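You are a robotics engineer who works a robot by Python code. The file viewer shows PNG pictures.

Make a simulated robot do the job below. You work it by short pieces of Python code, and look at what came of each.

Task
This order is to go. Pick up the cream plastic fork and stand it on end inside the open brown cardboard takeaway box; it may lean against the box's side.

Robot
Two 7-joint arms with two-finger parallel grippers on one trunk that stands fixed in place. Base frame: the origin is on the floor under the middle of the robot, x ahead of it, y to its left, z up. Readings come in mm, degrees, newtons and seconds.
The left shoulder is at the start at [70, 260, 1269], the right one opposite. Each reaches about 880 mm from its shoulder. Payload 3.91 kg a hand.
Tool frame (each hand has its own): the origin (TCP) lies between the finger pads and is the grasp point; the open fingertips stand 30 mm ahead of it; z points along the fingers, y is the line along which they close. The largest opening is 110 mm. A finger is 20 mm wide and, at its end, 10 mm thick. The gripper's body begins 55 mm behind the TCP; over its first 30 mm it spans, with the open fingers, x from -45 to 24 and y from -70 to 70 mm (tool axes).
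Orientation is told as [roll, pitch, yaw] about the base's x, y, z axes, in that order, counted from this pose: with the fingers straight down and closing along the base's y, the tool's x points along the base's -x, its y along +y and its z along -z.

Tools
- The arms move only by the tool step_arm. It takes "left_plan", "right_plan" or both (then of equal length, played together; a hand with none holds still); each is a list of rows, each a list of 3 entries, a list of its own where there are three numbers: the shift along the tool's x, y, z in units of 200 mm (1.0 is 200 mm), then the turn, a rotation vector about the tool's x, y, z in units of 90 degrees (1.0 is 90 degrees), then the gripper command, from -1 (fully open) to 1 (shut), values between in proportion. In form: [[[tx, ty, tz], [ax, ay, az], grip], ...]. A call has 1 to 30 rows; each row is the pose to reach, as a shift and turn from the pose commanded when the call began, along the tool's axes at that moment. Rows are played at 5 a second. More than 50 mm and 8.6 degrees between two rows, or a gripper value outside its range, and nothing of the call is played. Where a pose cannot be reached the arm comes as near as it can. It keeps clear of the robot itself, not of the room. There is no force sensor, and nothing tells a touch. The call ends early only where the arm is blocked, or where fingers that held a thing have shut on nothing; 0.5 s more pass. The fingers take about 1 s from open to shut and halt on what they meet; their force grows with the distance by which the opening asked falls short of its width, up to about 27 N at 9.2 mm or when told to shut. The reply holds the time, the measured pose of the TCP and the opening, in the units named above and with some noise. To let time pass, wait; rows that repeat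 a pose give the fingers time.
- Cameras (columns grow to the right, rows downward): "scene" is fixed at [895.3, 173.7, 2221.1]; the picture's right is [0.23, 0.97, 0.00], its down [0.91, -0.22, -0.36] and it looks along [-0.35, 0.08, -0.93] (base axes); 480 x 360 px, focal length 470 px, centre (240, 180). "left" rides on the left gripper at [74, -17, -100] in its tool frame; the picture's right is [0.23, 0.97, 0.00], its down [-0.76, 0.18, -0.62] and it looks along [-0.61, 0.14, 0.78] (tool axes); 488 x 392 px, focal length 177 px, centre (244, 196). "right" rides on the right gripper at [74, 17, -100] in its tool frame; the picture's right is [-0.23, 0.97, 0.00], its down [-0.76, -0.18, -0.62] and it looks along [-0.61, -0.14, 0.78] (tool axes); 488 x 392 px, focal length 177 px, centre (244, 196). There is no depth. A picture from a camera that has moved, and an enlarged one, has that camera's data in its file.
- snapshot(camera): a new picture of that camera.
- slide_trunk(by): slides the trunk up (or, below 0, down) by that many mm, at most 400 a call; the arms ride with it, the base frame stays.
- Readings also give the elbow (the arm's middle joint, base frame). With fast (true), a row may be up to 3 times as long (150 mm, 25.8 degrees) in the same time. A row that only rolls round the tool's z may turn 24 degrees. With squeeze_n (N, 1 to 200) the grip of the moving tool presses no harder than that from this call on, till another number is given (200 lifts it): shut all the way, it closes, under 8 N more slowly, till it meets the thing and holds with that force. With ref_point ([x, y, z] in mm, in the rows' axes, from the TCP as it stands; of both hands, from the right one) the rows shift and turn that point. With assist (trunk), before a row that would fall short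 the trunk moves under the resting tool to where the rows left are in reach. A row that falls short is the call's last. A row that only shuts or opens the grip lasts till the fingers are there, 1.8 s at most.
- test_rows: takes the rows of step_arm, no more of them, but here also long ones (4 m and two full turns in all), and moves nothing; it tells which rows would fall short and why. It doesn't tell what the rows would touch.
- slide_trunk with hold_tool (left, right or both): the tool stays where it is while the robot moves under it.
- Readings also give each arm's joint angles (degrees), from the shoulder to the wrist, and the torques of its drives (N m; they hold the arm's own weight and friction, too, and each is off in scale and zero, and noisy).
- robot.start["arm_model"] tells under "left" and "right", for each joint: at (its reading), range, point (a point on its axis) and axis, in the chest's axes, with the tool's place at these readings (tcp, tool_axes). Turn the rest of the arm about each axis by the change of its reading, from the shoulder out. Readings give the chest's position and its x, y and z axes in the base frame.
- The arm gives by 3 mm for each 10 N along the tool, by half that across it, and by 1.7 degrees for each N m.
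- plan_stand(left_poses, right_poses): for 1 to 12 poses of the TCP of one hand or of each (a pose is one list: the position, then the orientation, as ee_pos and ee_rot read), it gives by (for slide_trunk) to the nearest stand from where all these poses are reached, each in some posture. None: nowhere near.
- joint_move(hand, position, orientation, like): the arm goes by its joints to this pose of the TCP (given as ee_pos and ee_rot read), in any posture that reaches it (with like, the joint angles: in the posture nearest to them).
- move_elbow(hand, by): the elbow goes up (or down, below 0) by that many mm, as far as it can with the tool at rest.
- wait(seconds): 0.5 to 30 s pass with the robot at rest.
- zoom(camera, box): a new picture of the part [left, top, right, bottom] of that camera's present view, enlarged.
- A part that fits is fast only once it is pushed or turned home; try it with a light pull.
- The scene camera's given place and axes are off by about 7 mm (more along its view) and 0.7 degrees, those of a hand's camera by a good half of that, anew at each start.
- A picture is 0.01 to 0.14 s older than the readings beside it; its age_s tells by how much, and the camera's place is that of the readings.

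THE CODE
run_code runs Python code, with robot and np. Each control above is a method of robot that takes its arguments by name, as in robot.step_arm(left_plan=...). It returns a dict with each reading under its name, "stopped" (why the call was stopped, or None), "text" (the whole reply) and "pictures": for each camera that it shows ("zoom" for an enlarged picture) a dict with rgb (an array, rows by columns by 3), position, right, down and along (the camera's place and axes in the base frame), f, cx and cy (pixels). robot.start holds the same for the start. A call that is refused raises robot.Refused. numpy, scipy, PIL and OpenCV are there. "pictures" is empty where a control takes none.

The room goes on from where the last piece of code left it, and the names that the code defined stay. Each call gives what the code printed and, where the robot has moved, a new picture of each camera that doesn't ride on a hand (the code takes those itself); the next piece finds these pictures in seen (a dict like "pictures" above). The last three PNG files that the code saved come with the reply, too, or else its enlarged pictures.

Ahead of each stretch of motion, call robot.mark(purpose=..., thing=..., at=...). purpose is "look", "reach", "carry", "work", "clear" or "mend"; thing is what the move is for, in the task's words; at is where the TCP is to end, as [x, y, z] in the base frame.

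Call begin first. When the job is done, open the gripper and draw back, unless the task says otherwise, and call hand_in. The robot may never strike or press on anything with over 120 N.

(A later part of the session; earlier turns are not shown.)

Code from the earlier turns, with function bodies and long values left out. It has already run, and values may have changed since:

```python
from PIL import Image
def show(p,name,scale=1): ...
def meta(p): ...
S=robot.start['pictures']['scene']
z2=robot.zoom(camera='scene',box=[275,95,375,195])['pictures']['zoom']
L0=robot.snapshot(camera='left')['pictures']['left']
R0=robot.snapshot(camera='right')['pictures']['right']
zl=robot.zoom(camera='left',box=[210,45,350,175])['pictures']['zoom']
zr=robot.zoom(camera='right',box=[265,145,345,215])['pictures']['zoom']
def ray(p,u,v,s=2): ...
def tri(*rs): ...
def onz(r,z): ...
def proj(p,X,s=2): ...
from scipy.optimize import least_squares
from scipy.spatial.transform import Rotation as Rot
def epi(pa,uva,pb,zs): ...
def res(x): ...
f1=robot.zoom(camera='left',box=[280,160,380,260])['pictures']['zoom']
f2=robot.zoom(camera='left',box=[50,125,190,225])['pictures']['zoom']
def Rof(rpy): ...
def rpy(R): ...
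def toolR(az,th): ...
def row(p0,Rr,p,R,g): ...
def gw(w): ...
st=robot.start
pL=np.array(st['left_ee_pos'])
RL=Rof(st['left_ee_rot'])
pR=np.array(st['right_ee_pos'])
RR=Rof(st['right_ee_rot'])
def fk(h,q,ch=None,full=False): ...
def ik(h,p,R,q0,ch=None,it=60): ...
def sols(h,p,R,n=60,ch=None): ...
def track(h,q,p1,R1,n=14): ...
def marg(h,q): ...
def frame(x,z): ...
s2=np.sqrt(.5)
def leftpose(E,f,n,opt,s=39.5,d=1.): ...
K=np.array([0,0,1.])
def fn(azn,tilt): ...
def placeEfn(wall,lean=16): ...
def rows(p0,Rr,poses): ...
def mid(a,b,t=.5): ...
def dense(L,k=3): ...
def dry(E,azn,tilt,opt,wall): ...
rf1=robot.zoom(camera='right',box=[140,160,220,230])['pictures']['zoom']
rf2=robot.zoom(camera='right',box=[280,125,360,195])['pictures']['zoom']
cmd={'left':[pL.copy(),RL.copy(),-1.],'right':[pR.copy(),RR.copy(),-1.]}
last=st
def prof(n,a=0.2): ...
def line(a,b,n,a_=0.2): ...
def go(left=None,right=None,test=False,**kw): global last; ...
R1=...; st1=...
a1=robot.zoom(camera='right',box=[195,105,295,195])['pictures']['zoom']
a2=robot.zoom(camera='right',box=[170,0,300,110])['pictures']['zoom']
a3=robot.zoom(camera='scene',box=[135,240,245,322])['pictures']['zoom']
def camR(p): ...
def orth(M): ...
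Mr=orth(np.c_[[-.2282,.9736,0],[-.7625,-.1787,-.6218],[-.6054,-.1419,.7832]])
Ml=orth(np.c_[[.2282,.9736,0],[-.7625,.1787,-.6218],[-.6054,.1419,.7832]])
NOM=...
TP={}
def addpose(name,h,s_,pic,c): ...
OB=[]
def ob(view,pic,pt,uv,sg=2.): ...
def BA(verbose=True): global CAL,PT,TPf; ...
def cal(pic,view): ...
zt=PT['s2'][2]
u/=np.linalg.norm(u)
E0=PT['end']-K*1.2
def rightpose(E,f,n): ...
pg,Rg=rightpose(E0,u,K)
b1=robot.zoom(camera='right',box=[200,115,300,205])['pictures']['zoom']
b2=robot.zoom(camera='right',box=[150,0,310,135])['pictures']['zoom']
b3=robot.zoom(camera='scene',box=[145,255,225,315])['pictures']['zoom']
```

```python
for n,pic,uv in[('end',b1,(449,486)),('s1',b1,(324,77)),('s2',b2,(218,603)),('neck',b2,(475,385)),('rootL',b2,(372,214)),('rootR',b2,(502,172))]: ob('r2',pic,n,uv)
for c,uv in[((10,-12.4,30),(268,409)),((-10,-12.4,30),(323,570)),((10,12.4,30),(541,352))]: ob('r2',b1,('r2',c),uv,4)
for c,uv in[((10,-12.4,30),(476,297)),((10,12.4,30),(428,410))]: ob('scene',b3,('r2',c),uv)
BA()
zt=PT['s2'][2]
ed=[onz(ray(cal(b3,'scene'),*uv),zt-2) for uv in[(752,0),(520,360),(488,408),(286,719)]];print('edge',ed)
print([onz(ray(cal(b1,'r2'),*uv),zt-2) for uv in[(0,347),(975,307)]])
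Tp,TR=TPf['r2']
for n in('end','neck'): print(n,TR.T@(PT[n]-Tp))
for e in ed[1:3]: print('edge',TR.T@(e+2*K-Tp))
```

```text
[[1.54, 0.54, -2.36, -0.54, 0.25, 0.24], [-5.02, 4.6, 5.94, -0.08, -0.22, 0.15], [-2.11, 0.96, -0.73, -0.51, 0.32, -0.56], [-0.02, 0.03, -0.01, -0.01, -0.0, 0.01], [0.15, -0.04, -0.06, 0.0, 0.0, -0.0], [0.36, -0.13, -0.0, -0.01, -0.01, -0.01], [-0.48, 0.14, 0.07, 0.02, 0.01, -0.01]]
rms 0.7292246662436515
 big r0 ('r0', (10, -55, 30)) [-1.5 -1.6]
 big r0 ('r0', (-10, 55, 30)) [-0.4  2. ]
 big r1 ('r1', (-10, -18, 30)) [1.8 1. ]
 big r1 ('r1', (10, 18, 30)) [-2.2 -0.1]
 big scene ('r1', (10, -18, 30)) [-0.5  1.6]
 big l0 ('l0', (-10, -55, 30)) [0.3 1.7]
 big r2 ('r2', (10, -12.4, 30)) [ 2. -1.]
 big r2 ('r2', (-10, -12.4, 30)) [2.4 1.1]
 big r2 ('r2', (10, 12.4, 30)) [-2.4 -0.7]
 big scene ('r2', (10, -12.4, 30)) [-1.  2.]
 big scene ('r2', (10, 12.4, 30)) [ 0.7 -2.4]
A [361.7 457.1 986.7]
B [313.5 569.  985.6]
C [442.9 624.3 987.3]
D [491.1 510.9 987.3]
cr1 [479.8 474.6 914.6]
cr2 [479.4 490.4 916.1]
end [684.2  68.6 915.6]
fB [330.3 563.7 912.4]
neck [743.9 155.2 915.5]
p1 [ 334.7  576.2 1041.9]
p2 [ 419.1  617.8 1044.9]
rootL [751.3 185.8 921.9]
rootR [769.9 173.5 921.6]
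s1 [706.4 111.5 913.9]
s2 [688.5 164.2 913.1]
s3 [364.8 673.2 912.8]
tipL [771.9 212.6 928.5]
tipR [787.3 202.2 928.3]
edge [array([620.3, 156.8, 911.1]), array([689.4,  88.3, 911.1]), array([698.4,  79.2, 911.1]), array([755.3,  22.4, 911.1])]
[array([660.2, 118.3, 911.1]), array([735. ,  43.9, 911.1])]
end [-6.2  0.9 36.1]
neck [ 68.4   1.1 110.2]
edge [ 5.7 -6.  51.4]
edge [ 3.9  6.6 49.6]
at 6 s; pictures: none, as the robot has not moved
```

```python
pg=cmd['right'][0]+Rg@np.array([-0.5,0.8,16.3])
robot.mark(purpose='reach',thing='cream plastic fork',at=pg.tolist())
P=line(cmd['right'],(pg,Rg,gw(26)),3,0.3)+[(pg,Rg,gw(26)),(pg,Rg,1.)]
r=go(right=P,squeeze_n=12)
c1=robot.zoom(camera='right',box=[200,115,300,205])['pictures']['zoom']
c2=robot.snapshot(camera='right')['pictures']['right']
c3=robot.zoom(camera='scene',box=[155,255,245,322])['pictures']['zoom']
show(c1,'a1.png',2);show(c2,'a2.png',2);show(c3,'a3.png',2)
```

```text
right pos [679.0, 59.9, 932.5] err [ 0.4  0.  -0.9] roterr [-0.2  0.2  0.2] w 11.6 q [77.0, 7.6, -97.0, 65.2, -31.4, -7.0, -94.3] elbow [438.5, -279.8, 1180.8]
stopped None t 8.7 []
at 9 s; pictures: scene, a1.png, a2.png, a3.png
```

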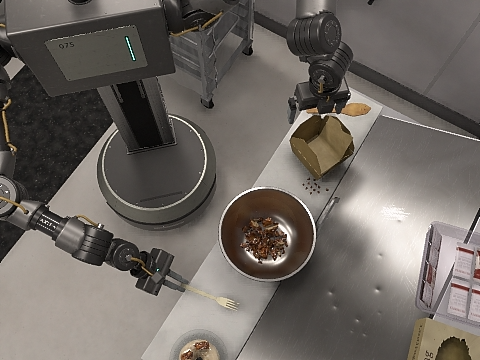

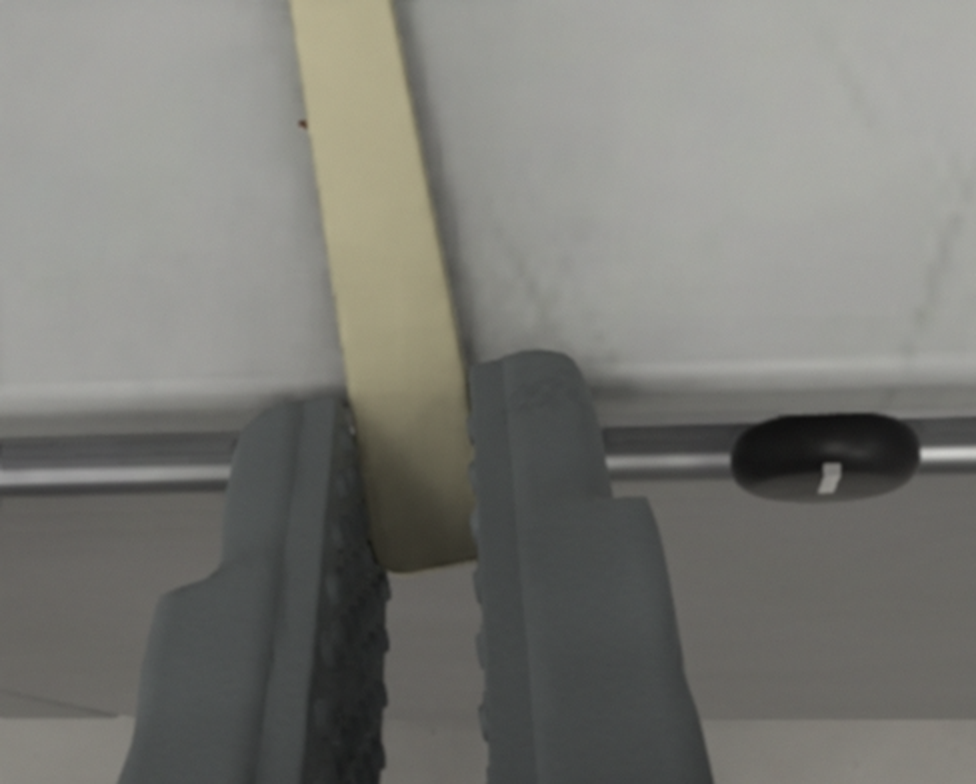

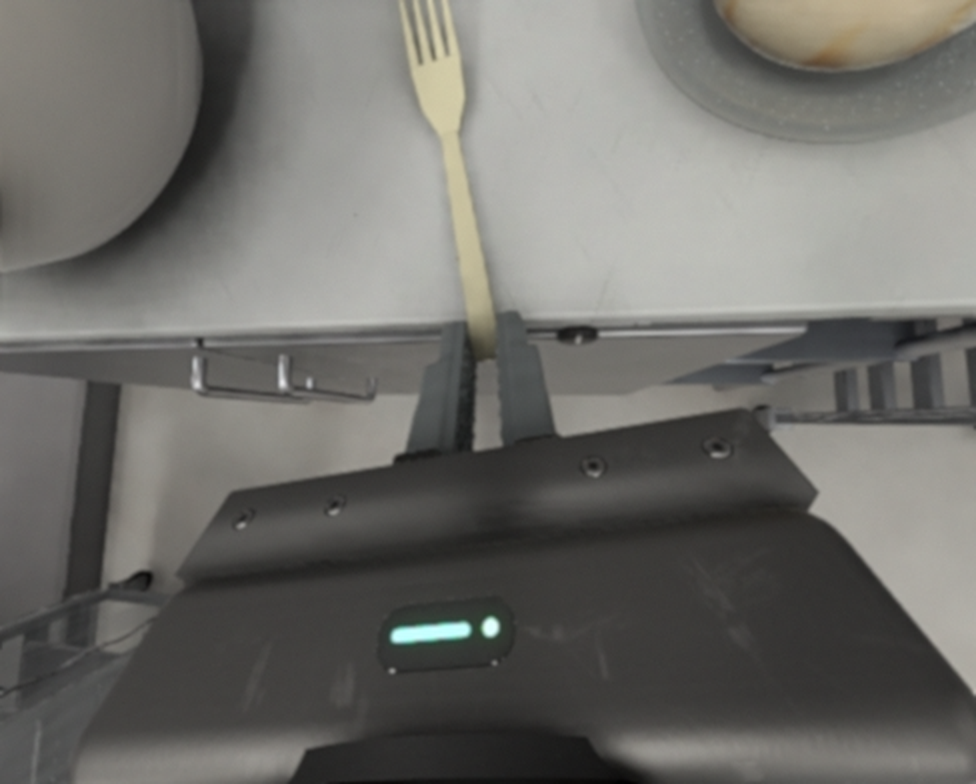

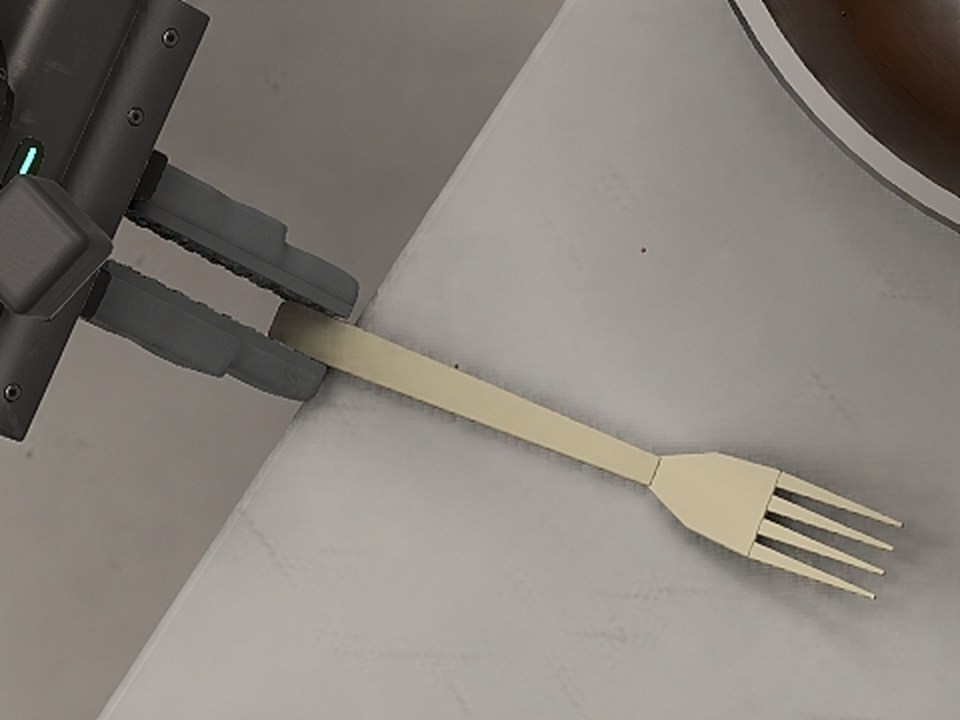

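```python
addpose('r3','right',last,c1,cmd['right']);T3=TP.pop('r3')
Ein=T3[2].T@(PT['end']-K*1.2-T3[1]);print('end in tool',Ein)
f,n=fn(-90,30);EH=np.array([515,205,1215.]);ph,Rh=rightpose(EH,f,n)
robot.mark(purpose='carry',thing='cream plastic fork',at=ph.tolist())
r=go(right=line(cmd['right'],(pg+K*55,Rg,1.),5,0.3))
d2=robot.snapshot(camera='right')['pictures']['right']
show(d2,'a2.png',2)
```

```text
r3 [679.   59.9 932.5] [678.8  59.7 932.6] [678.6  59.9 933.4]
end in tool [-5.7 -0.5 20.3]
right pos [681.0, 58.9, 991.0] err [ 2.4 -1.   2.6] roterr [-0.2  0.2  0.1] w 11.6 q [82.1, 8.9, -94.5, 69.6, -36.8, -7.3, -90.2] elbow [444.7, -285.6, 1213.8]
stopped None t 10.1 []
at 10 s; pictures: scene, a2.png
```

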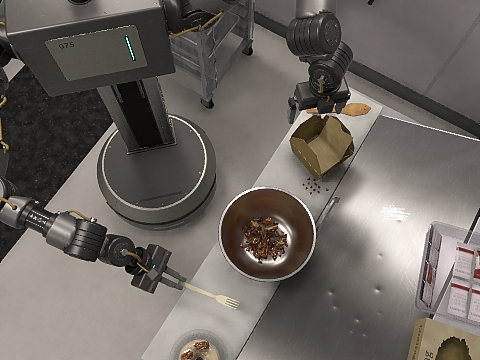

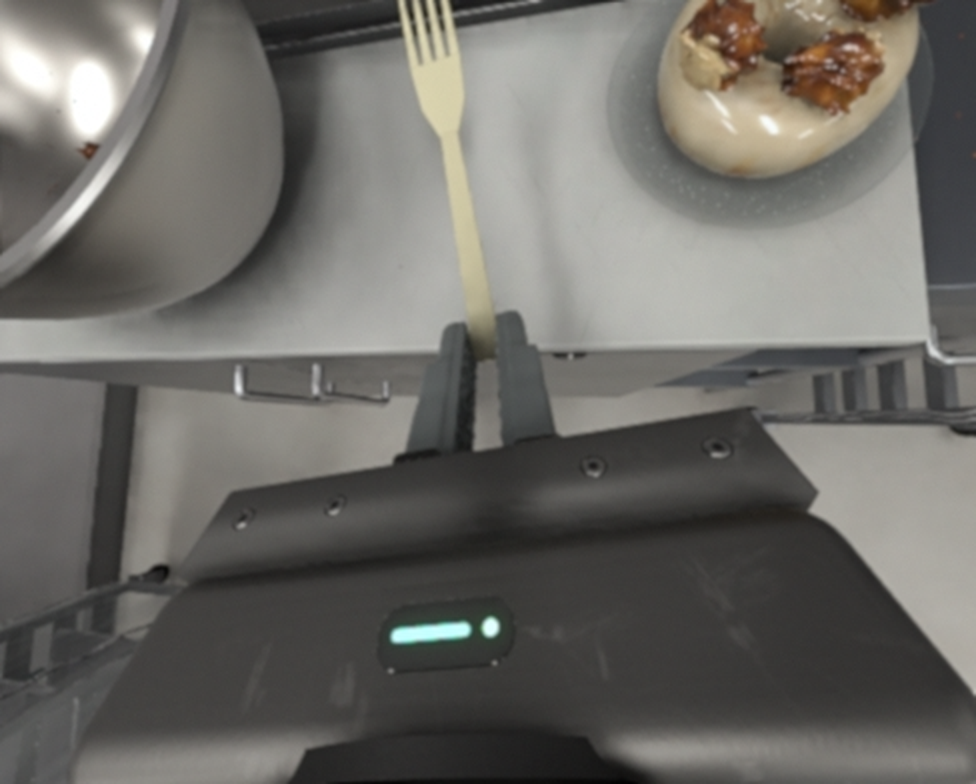

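```python
def placeEfn(wall,lean=20):
    o={'AB':np.array([-.919,-.395,0]),'CD':np.array([.919,.395,0])}[wall];c={'AB':np.array([331,510,914.]),'CD':np.array([470,569,914.])}[wall]
    l=np.radians(lean);f=-K*np.cos(l)-o*np.sin(l);n=o*np.cos(l)-K*np.sin(l)
    return c-o*31-f*173-n*13,f,n
f,n=fn(-90,30);EH=np.array([515,205,1215.]);ph,Rh=rightpose(EH,f,n);pl,Rl=leftpose(EH,f,n,1)
print('right turn',Rot.from_matrix(Rg.T@Rh).as_rotvec(degrees=True),'left turn',Rot.from_matrix(RL.T@Rl).as_rotvec(degrees=True))
N=26
PR=line(cmd['right'],(ph,Rh,1.),N,0.12)
s_=prof(N,0.12)
PR=[(p+K*45*np.sin(np.pi*s),R,g) for (p,R,g),s in zip(PR,s_)]
PL=line(cmd['left'],(pl-Rl[:,2]*45,Rl,gw(34)),N,0.12)
tipin=Ein+173*np.array([s2,0,s2])+13*np.array([s2,0,-s2])
for (p,R,g),(p2,_,_) in list(zip(PR,PL))[::3]:
    t=p+R@tipin;print(p,t,'bowl r',round(np.linalg.norm(t[:2]-[621,325])),'left',p2)
go(left=PL,right=PR,test=True)
for wall in('AB','CD'):
    pp,Rp=leftpose(*placeEfn(wall),1);pa,Ra=leftpose(*placeEfn(wall,20),1)
    Ls=PL[1::2]+[(pl,Rl,gw(34))]+dense([(pl,Rl,gw(34)),(pa+[0,0,175],Ra,gw(34)),(pp,Rp,gw(34))],4)
    Rs=PR[1::2]+[PR[-1]]+[(ph-Rh[:,2]*80,Rh,1.)]*9
    print(wall);go(left=Ls,right=Rs,test=True)
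```

```text
right turn [ 11.3  -4.1 135.1] left turn [ 12.4 -58.   94.7]
[677.4  60.7 991.1] [782.6 210.9 985.6] bowl r 198 left [ 398.6  483.5 1223.4]
[ 660.6   73.3 1028.3] [ 786.3  206.5 1018.8] bowl r 203 left [ 409.6  460.8 1223.8]
[ 638.5   89.8 1074.9] [ 785.4  197.5 1053.3] bowl r 208 left [ 424.1  430.9 1224.2]
[ 616.4  106.3 1116.4] [ 776.1  187.  1075.8] bowl r 208 left [ 438.5  401.  1224.6]
[ 594.3  122.8 1151. ] [ 757.   177.6 1086.5] bowl r 201 left [ 453.   371.1 1225.1]
[ 572.2  139.3 1178.1] [ 728.1  171.9 1087. ] bowl r 187 left [ 467.5  341.2 1225.5]
[ 550.1  155.8 1198.3] [ 689.8  171.9 1080.4] bowl r 168 left [ 482.   311.3 1225.9]
[ 528.   172.4 1213.3] [ 643.7  179.2 1071.2] bowl r 148 left [ 496.5  281.4 1226.4]
[ 511.2  184.9 1222.9] [ 605.   190.2 1065.4] bowl r 136 left [ 507.5  258.6 1226.7]
left max step 11.076000235816194 4.883781388180869
right max step 18.611792032346965 5.9269345665843085
every row is in reach
AB
left max step 86.40581948362257 17.50061467706332
right max step 80.00000000000003 11.85386913316858
every row is in reach
CD
left max step 87.2415728755452 30.470677810178838
right max step 80.00000000000003 11.85386913316858
every row is in reach
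at 10 s; pictures: scene
```

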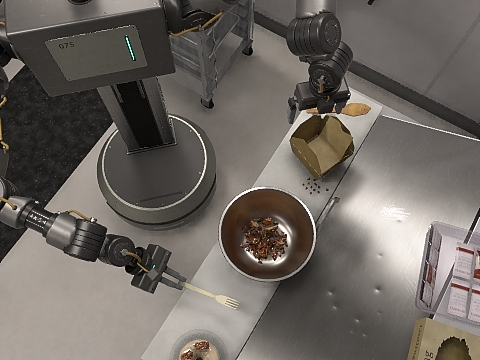

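```python
N=22;s_=prof(N,0.15)
PR=[(p+K*45*np.sin(np.pi*s),R,g) for (p,R,g),s in zip(line(cmd['right'],(ph,Rh,1.),N,0.15),s_)]
PL=line(cmd['left'],(pl-Rl[:,2]*32,Rl,gw(30)),N,0.15)
if go(left=PL,right=PR,test=True):
    robot.mark(purpose='carry',thing='cream plastic fork',at=ph.tolist())
    r=go(left=PL,right=PR)
    h1=robot.zoom(camera='right',box=[130,0,360,200])['pictures']['zoom'];addpose('r4','right',last,h1,cmd['right'])
    h2=robot.zoom(camera='left',box=[130,0,370,210])['pictures']['zoom'];addpose('l4','left',last,h2,cmd['left'])
    c=proj(cal(S,'scene'),EH+f*70,1);print(c)
    h3=robot.zoom(camera='scene',box=[int(c[0]-50),int(c[1]-38),int(c[0]+50),int(c[1]+37)])['pictures']['zoom']
    show(h1,'a1.png',2);show(h2,'a2.png',2);show(h3,'a3.png',2)
```

```text
left max step 14.102384067484573 5.975450169068321
right max step 22.42675382545789 7.251778763820779
every row is in reach
left pos [514.3, 249.1, 1220.4] err [1.5 1.3 1.6] roterr [ 0.3  0.  -0.2] w 29.7 q [-33.8, 124.5, 31.9, 120.1, -13.4, 20.4, 61.2] elbow [222.0, 563.6, 1445.0]
right pos [511.5, 187.1, 1224.0] err [1.5 1.3 0.4] roterr [ 0.1 -0.   0.3] w 11.6 q [90.6, -2.7, -63.2, 94.5, -70.3, -23.7, 74.7] elbow [446.6, -214.1, 1287.3]
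stopped None t 15.0 []
r4 [ 511.5  187.1 1224. ] [ 511.9  186.4 1222.4] [ 510.   185.8 1223.6]
l4 [ 514.3  249.1 1220.4] [ 514.3  247.5 1219.8] [ 512.8  247.8 1218.8]
[215.8 201.5]
at 15 s; pictures: scene, a1.png, a2.png, a3.png
```

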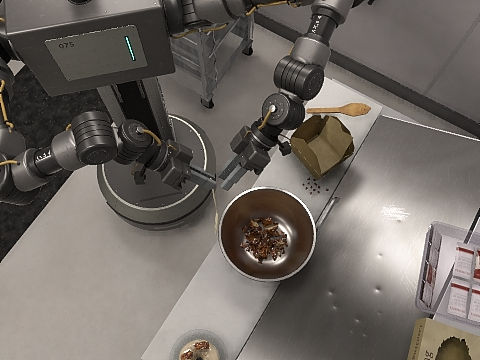

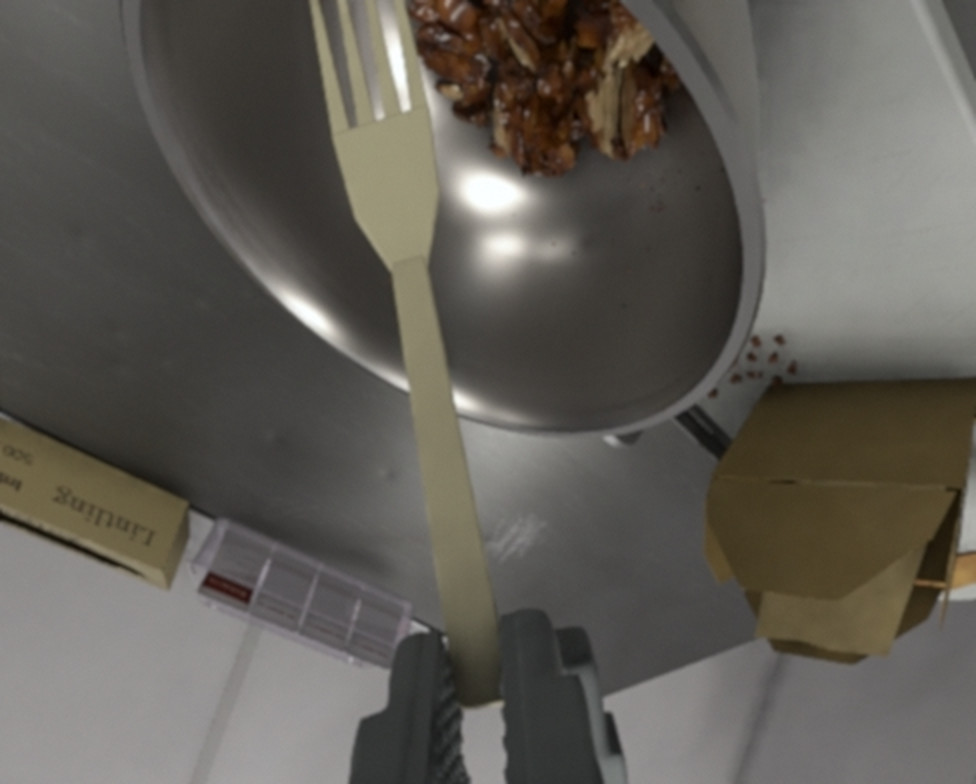

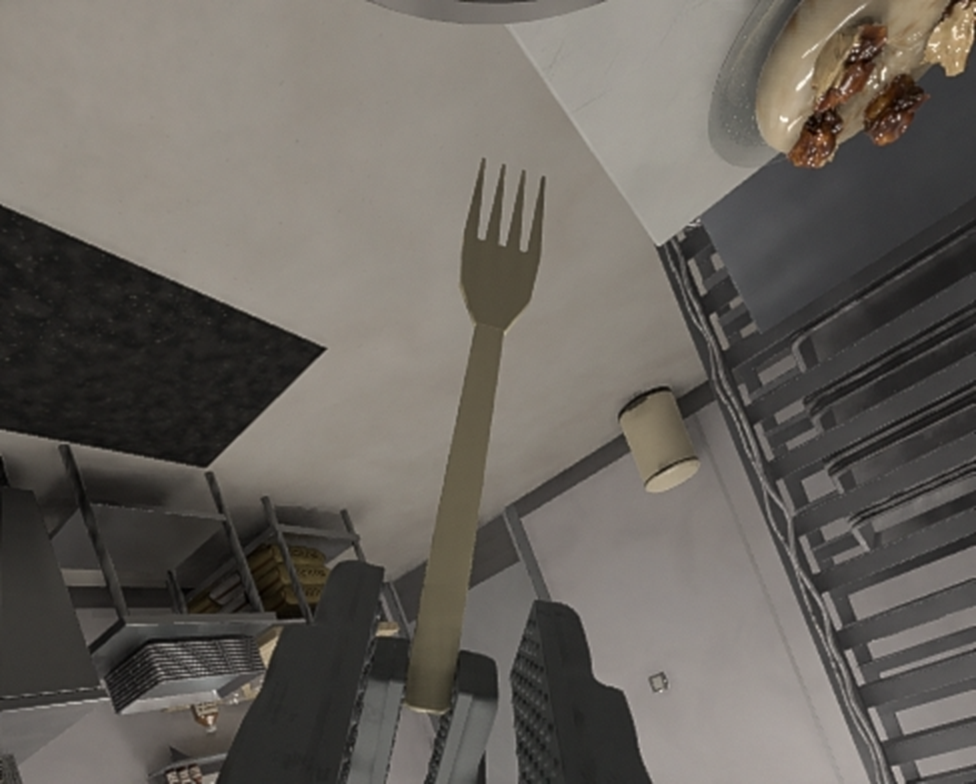

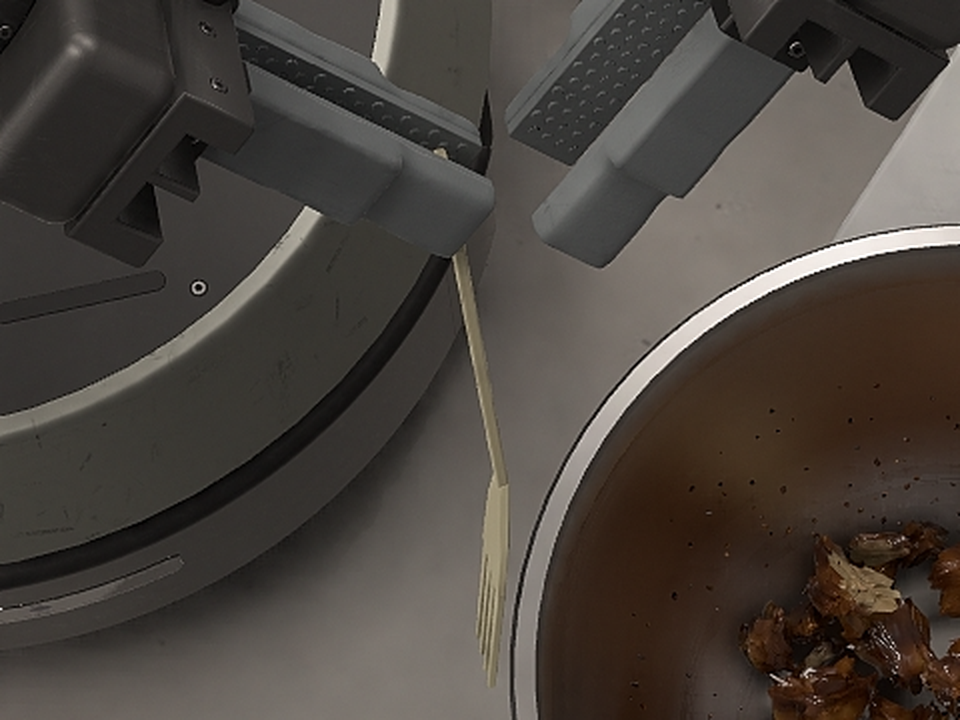

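```python
from PIL import ImageDraw
OB=[(v,pic,(pt if isinstance(pt,str) else (pt[0],(pt[1][0],pt[1][1]+np.sign(pt[1][1]),pt[1][2]))),uv,s) for v,pic,pt,uv,s in OB]
for n_,uv in dict(D=(709,481),A=(966,490),p2=(755,637),p1=(889,655)).items(): ob('r4',h1,n_,uv,2)
for c,uv in[((10,-15.85,30),(384,568)),((10,15.85,30),(536,600)),((-10,15.85,30),(511,670))]: ob('l4',h2,('l4',c),uv,2)
ob('r4',h1,'neck4',(410,259),3);ob('l4',h2,'neck4',(490,326),3);ob('scene',h3,'neck4',(500,478),3)
ob('r4',h1,'end4',(481,703),3);ob('l4',h2,'end4',(427,710),3);ob('scene',h3,'end4',(441,168),5)
ob('l4',h2,'tip4',(543,176),2);ob('scene',h3,'tip4',(491,687),2)
ob('scene',h3,('l4',(-10,-15.85,30)),(510,135),3);ob('scene',h3,('l4',(10,-15.85,30)),(573,165),3)
BA()
Tp,TR=TPf['l4'];Tq,TQ=TPf['r4']
for n_ in('end4','neck4','tip4'): print(n_,'in left',TR.T@(PT[n_]-Tp),'in right',TQ.T@(PT[n_]-Tq))
for c in[(10,6.8,30),(-10,6.8,30),(10,-6.8,30),(-10,-6.8,30)]: 
    X=Tq+TQ@np.array(c);print('right corner in left',TR.T@(X-Tp),proj(cal(h2,'l4'),X),proj(cal(h3,'scene'),X))
def overlay(pic,lines,name):
    im=Image.fromarray(np.asarray(pic['rgb']).astype(np.uint8));im=im.resize((im.width*2,im.height*2),Image.LANCZOS);d=ImageDraw.Draw(im)
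    for L,col in lines: d.line([tuple(proj(pic,X)) for X in L],fill=col,width=1)
    im.save(name)
def fing(T,w): return [[T[0]+T[1]@np.array(c) for c in[(10,y,0),(10,y,30),(-10,y,30),(-10,y,0)]] for y in(-w/2-1,w/2+1)]
overlay(cal(h3,'scene'),[(L,'red') for L in fing(TPf['l4'],29.7)]+[(L,'cyan') for L in fing(TPf['r4'],11.6)],'a3.png')
```

```text
[[3.02, 1.0, -4.87, -0.58, 0.18, 0.25], [-3.27, 4.27, 3.92, -0.32, -0.23, 0.25], [2.06, -3.98, 0.34, -0.29, 0.48, -0.62], [0.02, -0.04, 0.07, -0.01, -0.02, 0.02], [-0.01, -0.03, 0.15, -0.0, -0.0, 0.01], [0.31, -0.3, -0.0, -0.01, -0.01, -0.01], [-0.46, 0.13, -0.03, 0.02, -0.0, -0.01], [0.01, -0.0, -0.12, -0.0, 0.02, -0.02], [0.12, 0.26, -0.07, -0.0, 0.01, -0.0]]
rms 0.4561014620239605
 big l4 ('l4', (-10, 15.85, 30)) [-0.4  2.5]
A [361.  457.3 988.5]
B [313.1 569.2 988.4]
C [442.6 624.6 990. ]
D [491.  511.  990.5]
cr1 [479.6 474.9 917.2]
cr2 [479.3 490.7 918.8]
end [684.1  68.3 916.7]
end4 [ 516.9  201.7 1214.4]
fB [330.2 563.9 916.2]
neck [744.1 155.2 917.1]
neck4 [ 568.7  202.3 1122.7]
p1 [ 334.1  576.4 1044.4]
p2 [ 418.8  618.3 1046.7]
rootL [751.5 185.8 923.8]
rootR [770.1 173.5 923.4]
s1 [706.4 111.4 915.1]
s2 [688.3 164.3 914.7]
s3 [364.7 673.3 916.7]
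tip4 [ 608.4  189.4 1072.9]
tipL [772.  212.6 930.5]
tipR [787.5 202.2 930.2]
end4 in left [-28.9   0.1  37.2] in right [-3.3 -0.6 18.2]
neck4 in left [ 45.9  -0.9 111.4] in right [70.9  0.4 93. ]
tip4 in left [ 81.2   8.7 165.1] in right [124.7  -9.1 128.2]
right corner in left [-17.1  -7.3  50.5] [411.  635.8] [440.6 202.9]
right corner in left [-17.2  -7.4  30.5] [405.  680.1] [489.6 145.9]
right corner in left [-17.1   6.3  50.5] [463.1 645.9] [449.5 238.1]
right corner in left [-17.1   6.2  30.5] [462.4 690.8] [499.1 180.8]
at 15 s; pictures: a3.png
```

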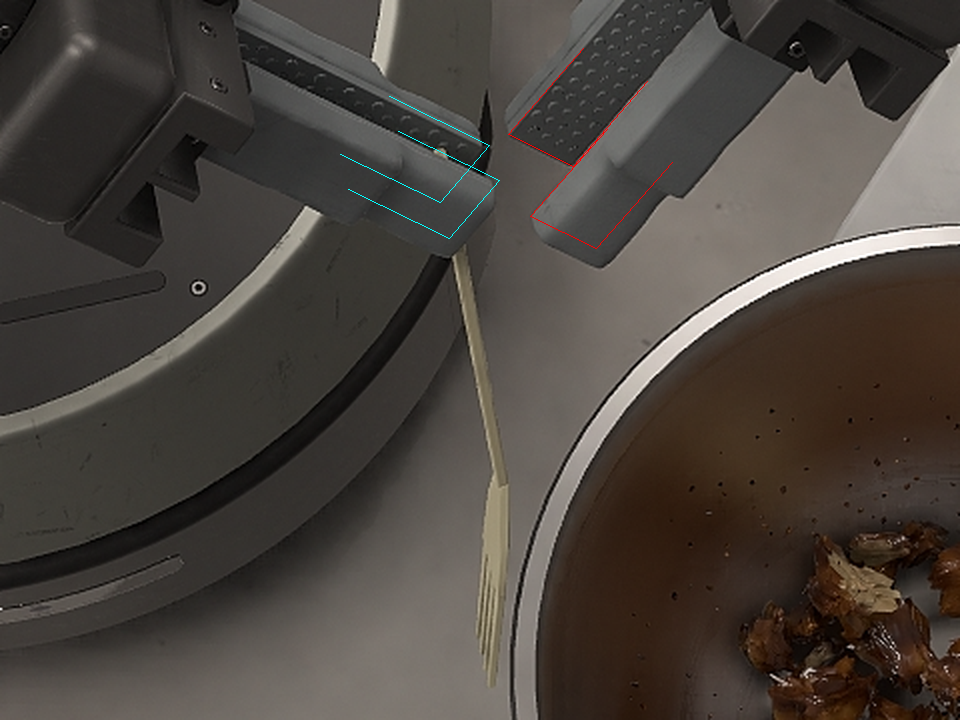

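```python
pl2=cmd['left'][0]+Rl@np.array([-1.7,-0.3,36])
P=line(cmd['left'],(pl2,Rl,gw(24)),5,0.3)+[(pl2,Rl,gw(24)),(pl2,Rl,1.)]
if go(left=P,test=True):
    robot.mark(purpose='reach',thing='cream plastic fork',at=pl2.tolist())
    r=go(left=P,squeeze_n=12)
    print(r['right_width'],r['right_ee_pos'])
    i1=robot.zoom(camera='right',box=[130,0,360,200])['pictures']['zoom']
    i2=robot.zoom(camera='left',box=[130,0,370,210])['pictures']['zoom']
    i3=robot.zoom(camera='scene',box=[176,165,256,225])['pictures']['zoom']
    show(i1,'a1.png',2);show(i2,'a2.png',2);show(i3,'a3.png',2)
```

```text
left max step 10.297532892565606 6.356087047936275e-15
every row is in reach
left pos [525.2, 220.2, 1197.6] err [ 0.5 -1.  -0. ] roterr [0.2 0.1 0.1] w 10.7 q [-39.9, 128.7, 33.7, 120.0, -9.7, 15.3, 62.3] elbow [246.6, 546.6, 1443.4]
stopped None t 17.6 []
11.6 [511.3, 186.8, 1224.1]
at 18 s; pictures: scene, a1.png, a2.png, a3.png
```

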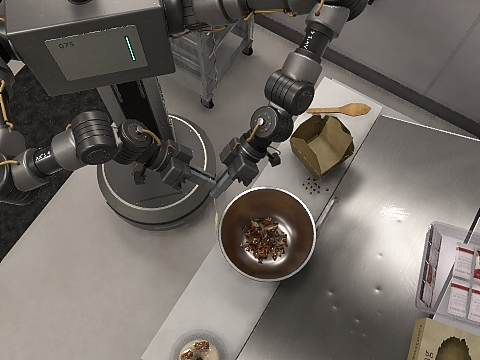

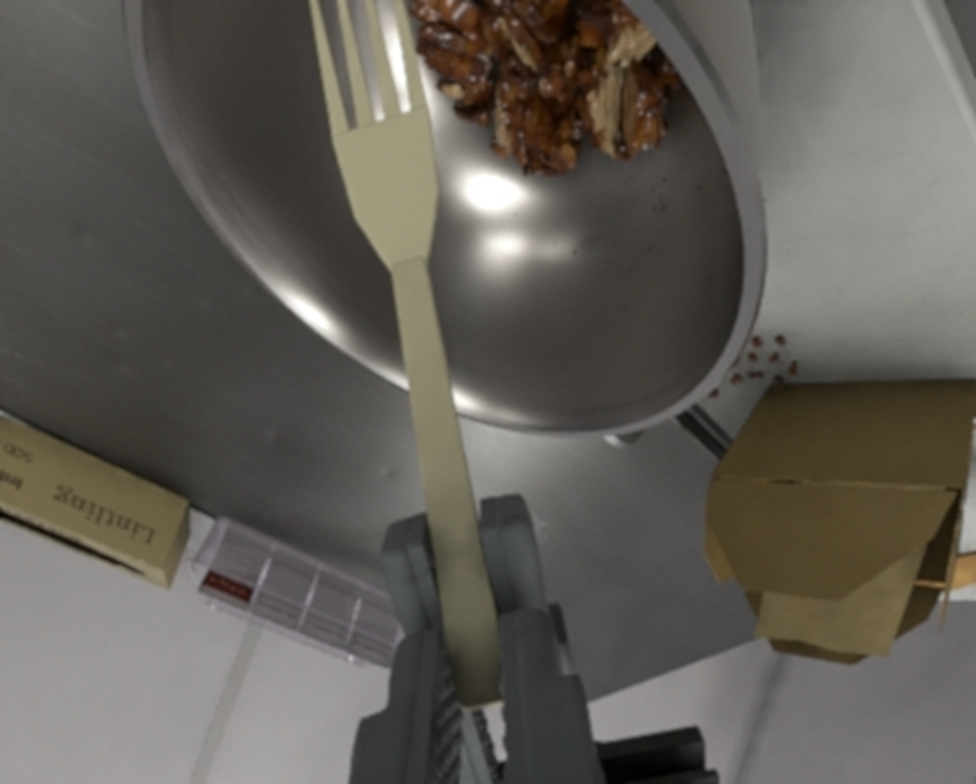

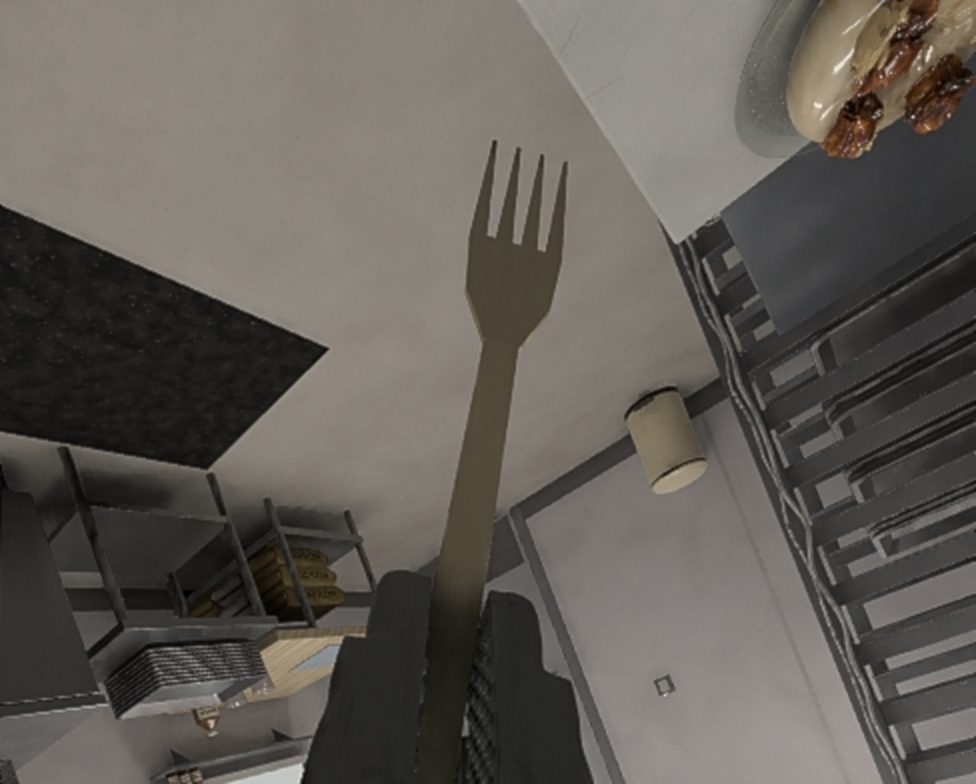

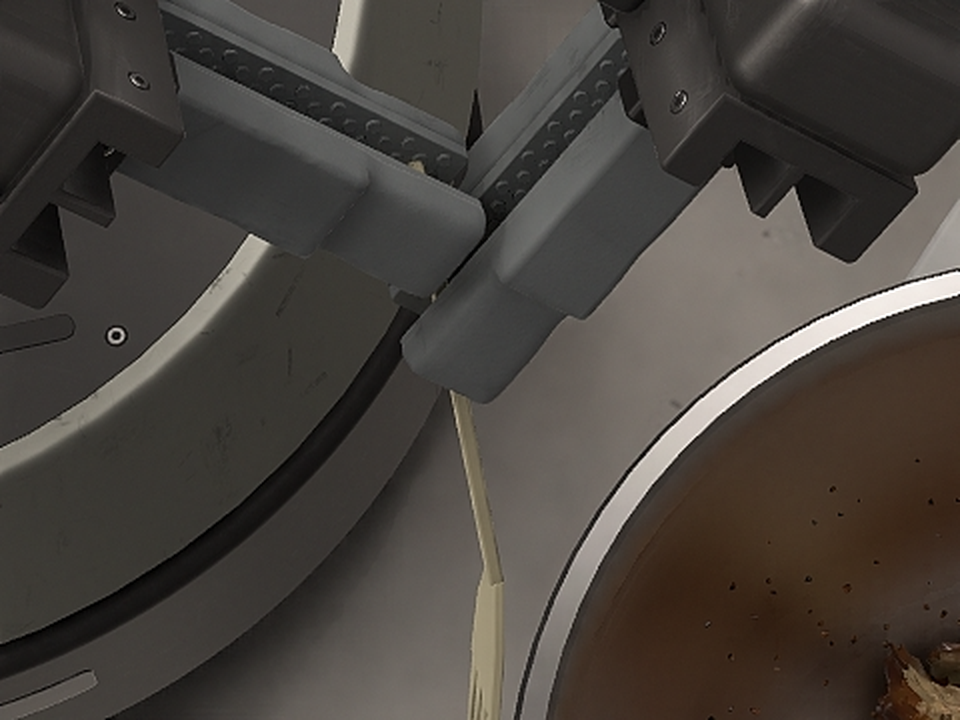

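```python
addpose('l5','left',last,i2,cmd['left'])
pb=ph-Rh[:,2]*80+np.array([25,0,0])
robot.mark(purpose='clear',thing='cream plastic fork',at=pb.tolist())
P=[(ph,Rh,gw(30))]+line((ph,Rh,gw(30)),(pb,Rh,gw(70)),6,0.3)
r=go(right=P);print(r['left_width'],r['left_ee_pos'])
j2=robot.zoom(camera='left',box=[130,0,370,210])['pictures']['zoom']
j3=robot.zoom(camera='scene',box=[165,163,265,238])['pictures']['zoom']
jr=robot.snapshot(camera='right')['pictures']['right'];addpose('r6','right',last,jr,cmd['right'])
c=proj(cal(jr,TP['r6']),[370,520,1010],1);RB=[int(c[0]-40),int(c[1]-36),int(c[0]+40),int(c[1]+36)]
j1=robot.zoom(camera='right',box=RB)['pictures']['zoom']
show(j1,'a1.png',2);show(j2,'a2.png',2);show(j3,'a3.png',2)
```

```text
l5 [ 525.2  220.2 1197.6] [ 525.4  220.5 1198.6] [ 524.7  221.2 1197.6]
right pos [508.8, 128.9, 1274.2] err [ 2.  -0.3  1.6] roterr [ 0.2 -0.1 -0. ] w 70.6 q [99.9, 6.3, -65.2, 101.7, -69.2, -13.8, 82.2] elbow [440.9, -272.6, 1347.7]
stopped None t 20.0 []
10.6 [526.3, 222.0, 1198.6]
r6 [ 508.8  128.9 1274.2] [ 508.3  129.1 1273.9] [ 506.8  129.2 1272.6]
at 20 s; pictures: scene, a1.png, a2.png, a3.png
```

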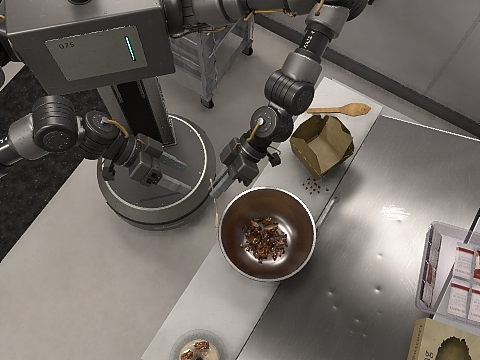

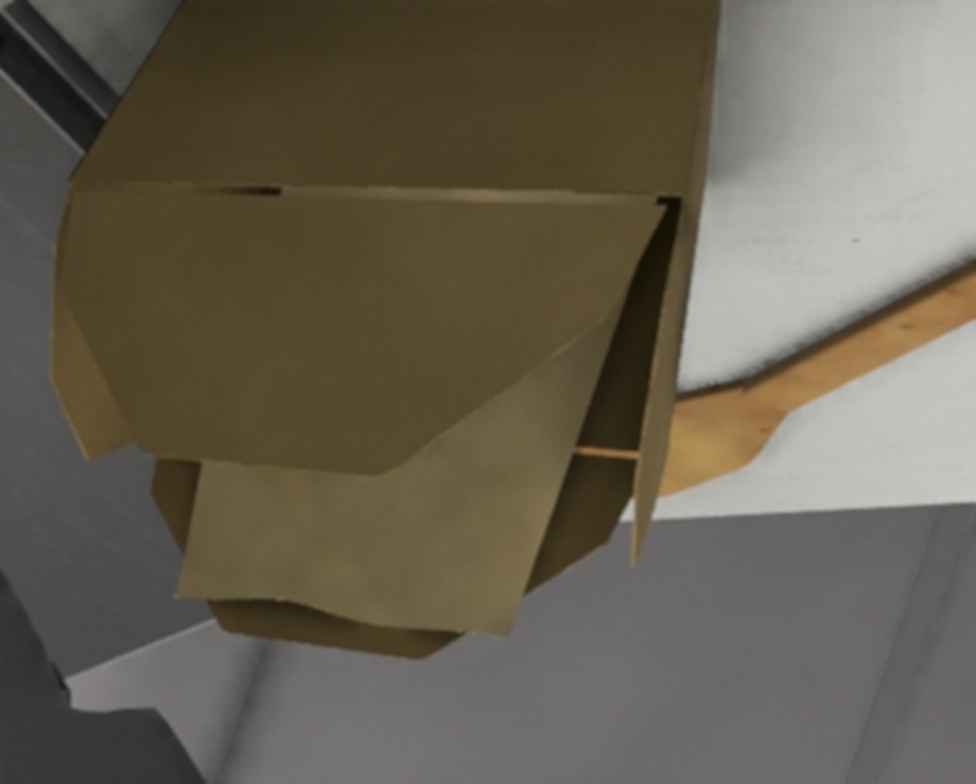

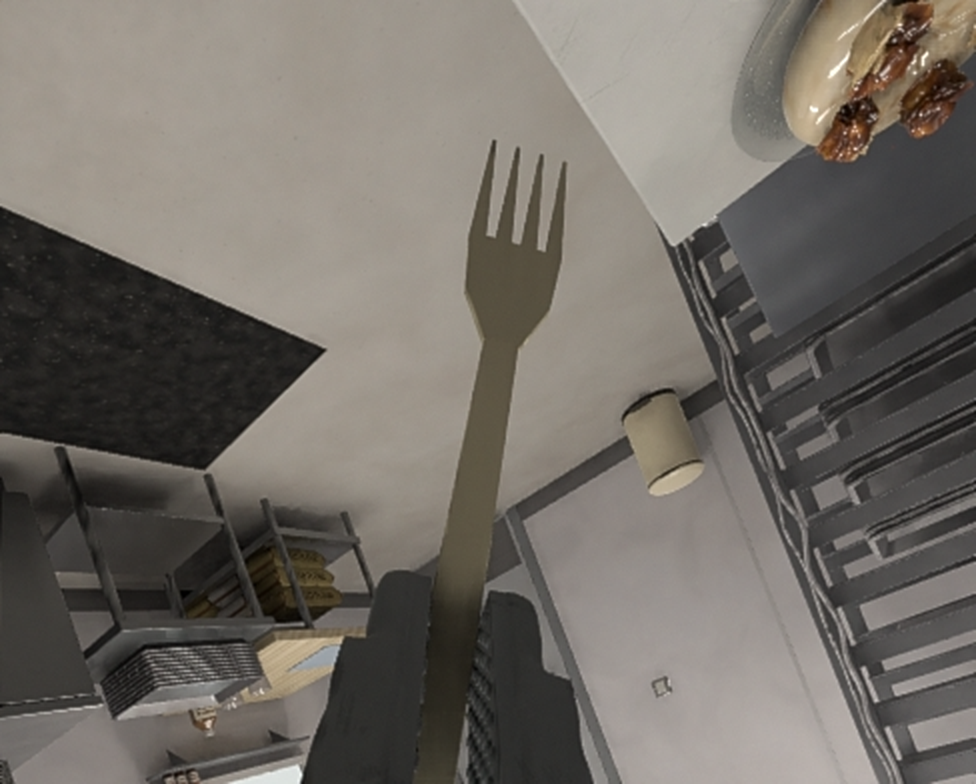

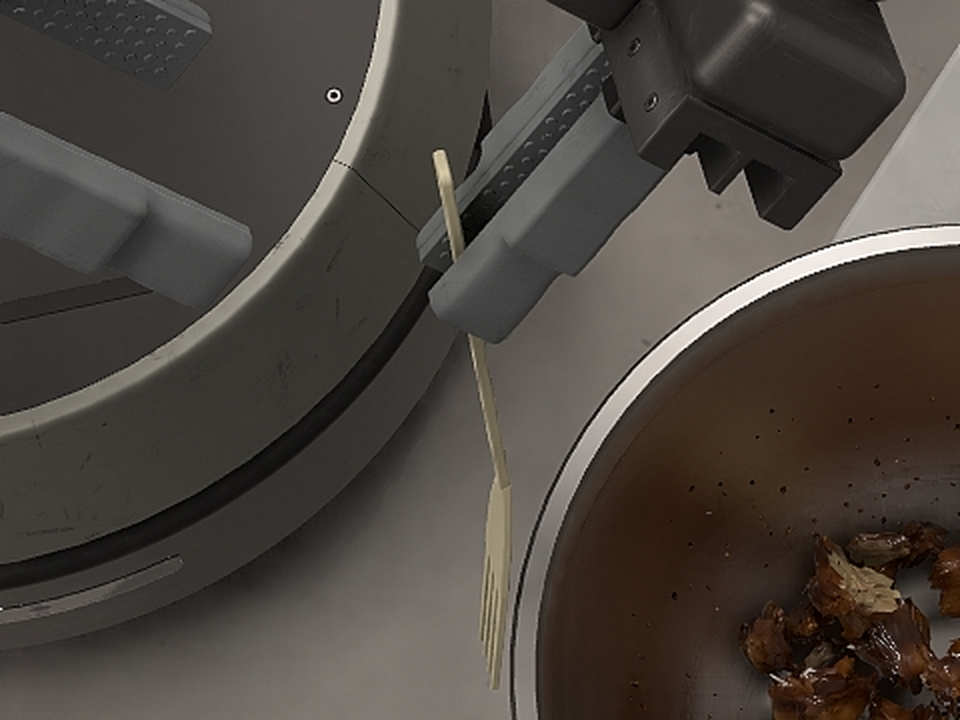

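```python
addpose('l6','left',last,j2,cmd['left'])
for n_,uv in dict(D=(71,182),A=(688,195),p2=(175,597),p1=(510,637),AB2=(635,566),AD1=(381,475),AD2=(143,454)).items(): ob('r6',j1,n_,uv,3)
ob('scene',z2,'AB2',(401,145));ob('scene',z2,'AD1',(325,318));ob('scene',z2,'AD2',(419,433))
ob('l6',j2,'tip6',(566,162));ob('scene',j3,'tip6',(495,689))
ob('l6',j2,'neck6',(502,342),3);ob('scene',j3,'neck6',(503,480),3)
BA()
Tp,TR=TPf['l6']
for n_ in('neck6','tip6'): print(n_,TR.T@(PT[n_]-Tp))
wl=PT['B']-PT['A'];wl[2]=0;wl/=np.linalg.norm(wl);inw=np.array([wl[1],-wl[0],0]);M=(PT['A']+PT['B'])/2
def bx(X): return np.array([(X-M)@inw,(X-M)@wl,X[2]])
zlc=cal(zl,'l0');z2c=cal(z2,'scene')
for n_ in('A','B','C','D','AB2','AD1','AD2','fB','p1','p2'): print(n_,bx(PT[n_]))
print('AB1',bx(onz(ray(z2c,303,209),PT['AB2'][2])))
for n_,uv in dict(fA=(248,210),pa=(289,230),pb=(530,182),pd=(330,539)).items(): print(n_,bx(onz(ray(zlc,*uv),918)))
for z in(916,918,920,922): print(z,'paper edge',bx(onz(ray(z2c,360,349),z)),bx(onz(ray(zlc,400,208),z)))
```

```text
l6 [ 526.3  222.  1198.6] [ 526.7  219.9 1197.7] [ 524.7  221.2 1197.6]
[[3.1, 1.11, -4.8, -0.63, 0.16, 0.21], [-3.59, 4.39, 3.8, -0.18, -0.25, 0.28], [3.09, -3.37, 0.23, -0.25, 0.44, -0.64], [-0.03, 0.02, 0.03, -0.01, -0.01, 0.01], [-0.06, -0.03, 0.11, -0.01, 0.01, 0.01], [0.37, -0.33, 0.02, -0.01, -0.0, -0.01], [-0.45, 0.1, -0.02, 0.02, -0.0, -0.01], [-0.12, -0.17, -0.23, -0.04, 0.03, -0.03], [0.1, 0.22, -0.1, 0.0, 0.01, -0.0], [0.0, -0.0, -0.0, 0.0, -0.0, -0.0], [0.17, 0.21, 0.18, 0.06, -0.03, 0.01], [0.0, -0.0, -0.0, 0.0, -0.0, -0.0]]
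rms 0.47320554438236595
 big l0 ('l0', (-10, np.int64(-56), 30)) [0.2 1.5]
 big l4 ('l4', (-10, 15.85, 30)) [-0.4  2.5]
A [360.4 457.3 987.6]
AB2 [ 321.5  534.  1036.9]
AD1 [ 397.5  478.4 1057.9]
AD2 [ 450.4  499.9 1058.6]
B [312.6 569.3 988. ]
C [442.2 624.6 989.6]
D [490.6 511.  989.3]
cr1 [479.  474.8 916.5]
cr2 [478.7 490.6 918. ]
end [684.1  68.2 916.7]
end4 [ 516.8  201.7 1214.3]
fB [329.5 564.  915.5]
neck [744.  155.2 917.1]
neck4 [ 568.7  202.3 1122.5]
neck6 [ 569.5  202.8 1123.2]
p1 [ 333.8  575.9 1045.9]
p2 [ 418.6  618.2 1046.6]
rootL [751.4 185.8 923.7]
rootR [770.1 173.5 923.3]
s1 [706.4 111.4 915.1]
s2 [688.3 164.3 914.7]
s3 [364.1 673.3 916.4]
tip4 [ 608.5  189.4 1072.6]
tip6 [ 609.5  190.4 1073.5]
tipL [772.  212.6 930.4]
tipR [787.4 202.2 930.1]
neck6 [48.1  0.5 74.2]
tip6 [ 83.7  10.4 127.7]
A [ -0.  -60.9 987.6]
B [ -0.   60.9 988. ]
C [140.9  60.9 989.6]
D [140.9 -62.5 989.3]
AB2 [  -5.7   25.  1036.9]
AD1 [  42.4  -55.9 1057.9]
AD2 [  99.5  -57.  1058.6]
fB [ 13.5  49.4 915.5]
p1 [  22.1   58.7 1045.9]
p2 [ 116.7   64.4 1046.6]
AB1 [  -6.3  -24.2 1036.9]
fA [ 12.6 -48.8 918. ]
pa [ 20.2 -36.9 918. ]
pb [ 21.   39.1 918. ]
pd [120.3 -38.3 918. ]
916 paper edge [ 20.2   6.  916. ] [ 20.8  -1.3 916. ]
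918 paper edge [ 20.8   5.1 918. ] [ 20.6  -1.5 918. ]
920 paper edge [ 21.3   4.3 920. ] [ 20.4  -1.6 920. ]
922 paper edge [ 21.9   3.5 922. ] [ 20.2  -1.8 922. ]
at 20 s; pictures: none, as the robot has not moved
```

```python
from scipy.interpolate import CubicSpline
TIP=np.array([83.5,1,128.3]);fT=np.array([.711,0,.703]);nT=np.array([-.703,0,.711])
def ub(a,b,z): X=M+inw*a+wl*b;X[2]=z;return X
def placeR(lam):
    l=np.radians(lam);f=-K*np.cos(l)+inw*np.sin(l);n=-inw*np.cos(l)-K*np.sin(l)
    return orth(np.c_[f,n,np.cross(f,n)]@np.c_[fT,nT,np.cross(fT,nT)].T)
Rp=placeR(20)
t0_=cmd['left'][0]+cmd['left'][1]@TIP;print(bx(t0_))
W=np.array([t0_,ub(90,-220,1095),ub(62,-70,1092),ub(50,-12,1060),ub(42,0,1000),ub(35,0,938)])
d=np.r_[0,np.cumsum(np.linalg.norm(np.diff(W,axis=0),axis=1))];cs=CubicSpline(d/d[-1],W,bc_type='natural')
rv=Rot.from_matrix(cmd['left'][1].T@Rp).as_rotvec()
PL=[]
for s in prof(24,0.22):
    k=min(1,s/0.88);R=cmd['left'][1]@Rot.from_rotvec(rv*k).as_matrix()
    PL.append((cs(s)-R@TIP,R,1.))
    print(bx(cs(s)),'neck',bx(PL[-1][0]+R@np.array([47.8,.3,74.6])),'cam',bx(PL[-1][0]+R@NOM['left'][0]))
okc=go(left=PL,test=True)
```

```text
[ 115.7 -401.4 1068.4]
[ 115.4 -398.7 1068.8] neck [  90.9 -374.4 1123.3] cam [  85.2 -217.5 1206.4]
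[ 114.4 -390.8 1070.1] neck [  90.3 -366.7 1124.9] cam [  87.4 -210.6 1209.7]
[ 112.7 -377.7 1072.2] neck [  89.3 -353.9 1127.4] cam [  91.1 -199.4 1215.1]
[ 110.3 -359.2 1075.1] neck [  88.  -335.9 1131. ] cam [  96.1 -184.  1222.7]
[ 107.1 -335.5 1078.8] neck [  86.1 -312.9 1135.5] cam [ 102.3 -164.8 1232.2]
[ 103.4 -308.  1083. ] neck [  83.7 -286.3 1140.5] cam [ 109.1 -143.4 1242.9]
[  99.5 -280.3 1087.1] neck [  81.1 -259.7 1145.4] cam [ 115.4 -122.8 1253.3]
[  95.3 -252.7 1090.9] neck [  78.3 -233.3 1150. ] cam [ 121.  -103.1 1263.1]
[  90.9 -225.2 1094.4] neck [  75.  -207.1 1154.2] cam [ 125.8  -84.4 1272.3]
[  86.1 -197.8 1097.5] neck [  71.4 -181.1 1158. ] cam [ 129.7  -66.6 1280.7]
[  81.1 -170.4 1099.7] neck [  67.5 -155.2 1160.9] cam [ 132.7  -49.5 1287.9]
[  75.9 -142.8 1100.6] neck [  63.2 -129.2 1162.3] cam [ 134.9  -32.9 1293.2]
[  70.6 -115.  1099.4] neck [  58.7 -103.1 1161.6] cam [ 136.2  -16.7 1296.2]
[  65.2  -86.8 1095.6] neck [  54.   -76.6 1158.3] cam [ 136.7   -0.6 1296. ]
[  59.8  -58.2 1088.7] neck [  49.2  -49.7 1151.8] cam [ 136.4   15.4 1292.2]
[  54.6  -31.3 1077.3] neck [  44.5  -24.7 1140.7] cam [ 135.5   29.3 1283.4]
[  49.9  -11.6 1059.3] neck [  40.2   -6.8 1122.9] cam [ 134.3   35.6 1267.5]
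[  45.9   -2.4 1033.8] neck [  36.5    0.4 1097.5] cam [ 132.9   31.2 1243.5]
[  42.5   -0.1 1004.7] neck [  33.2    0.8 1068.5] cam [ 131.3   19.8 1215.5]
[ 39.8   0.2 980. ] neck [  30.5    0.9 1043.9] cam [ 128.7   18.4 1190.9]
[ 37.7   0.2 961.5] neck [  28.4    0.9 1025.3] cam [ 126.6   18.4 1172.3]
[ 36.2   0.1 948.4] neck [  26.9    0.8 1012.2] cam [ 125.1   18.3 1159.2]
[ 35.3   0.  940.6] neck [  26.     0.7 1004.4] cam [ 124.2   18.2 1151.4]
[ 35.  -0. 938.] neck [  25.7    0.7 1001.8] cam [ 123.9   18.2 1148.8]
left max step 29.184286030204948 4.257345164710938
every row is in reach
at 20 s; pictures: scene
```

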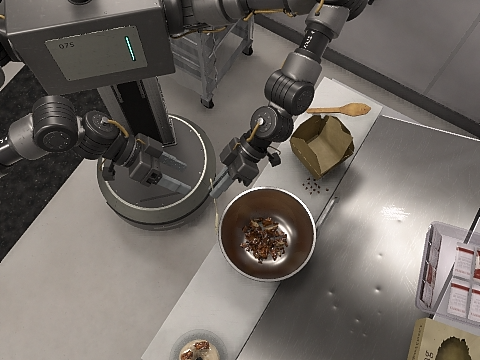

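```python
pfin=ub(29.5,0,918)-Rp@TIP
robot.mark(purpose='carry',thing='cream plastic fork',at=pfin.tolist())
r=go(left=PL)
k2=robot.zoom(camera='left',box=[130,0,370,210])['pictures']['zoom'];addpose('l7','left',last,k2,cmd['left'])
k1=robot.zoom(camera='right',box=[RB[0],RB[1]+20,RB[2],RB[3]+20])['pictures']['zoom']
k3=robot.zoom(camera='scene',box=[283,105,363,185])['pictures']['zoom']
show(k1,'a1.png',2);show(k2,'a2.png',2);show(k3,'a3.png',2)
```

```text
left pos [349.9, 521.0, 1088.2] err [ 0.5  1.2 -1.5] roterr [-0.   0.1  0.1] w 10.6 q [-33.2, 132.6, 1.6, 104.1, -61.2, 46.2, -38.4] elbow [235.0, 539.0, 1467.4]
stopped None t 25.1 []
l7 [ 349.9  521.  1088.2] [ 351.1  521.  1089.6] [ 349.4  519.8 1089.7]
at 25 s; pictures: scene, a1.png, a2.png, a3.png
```

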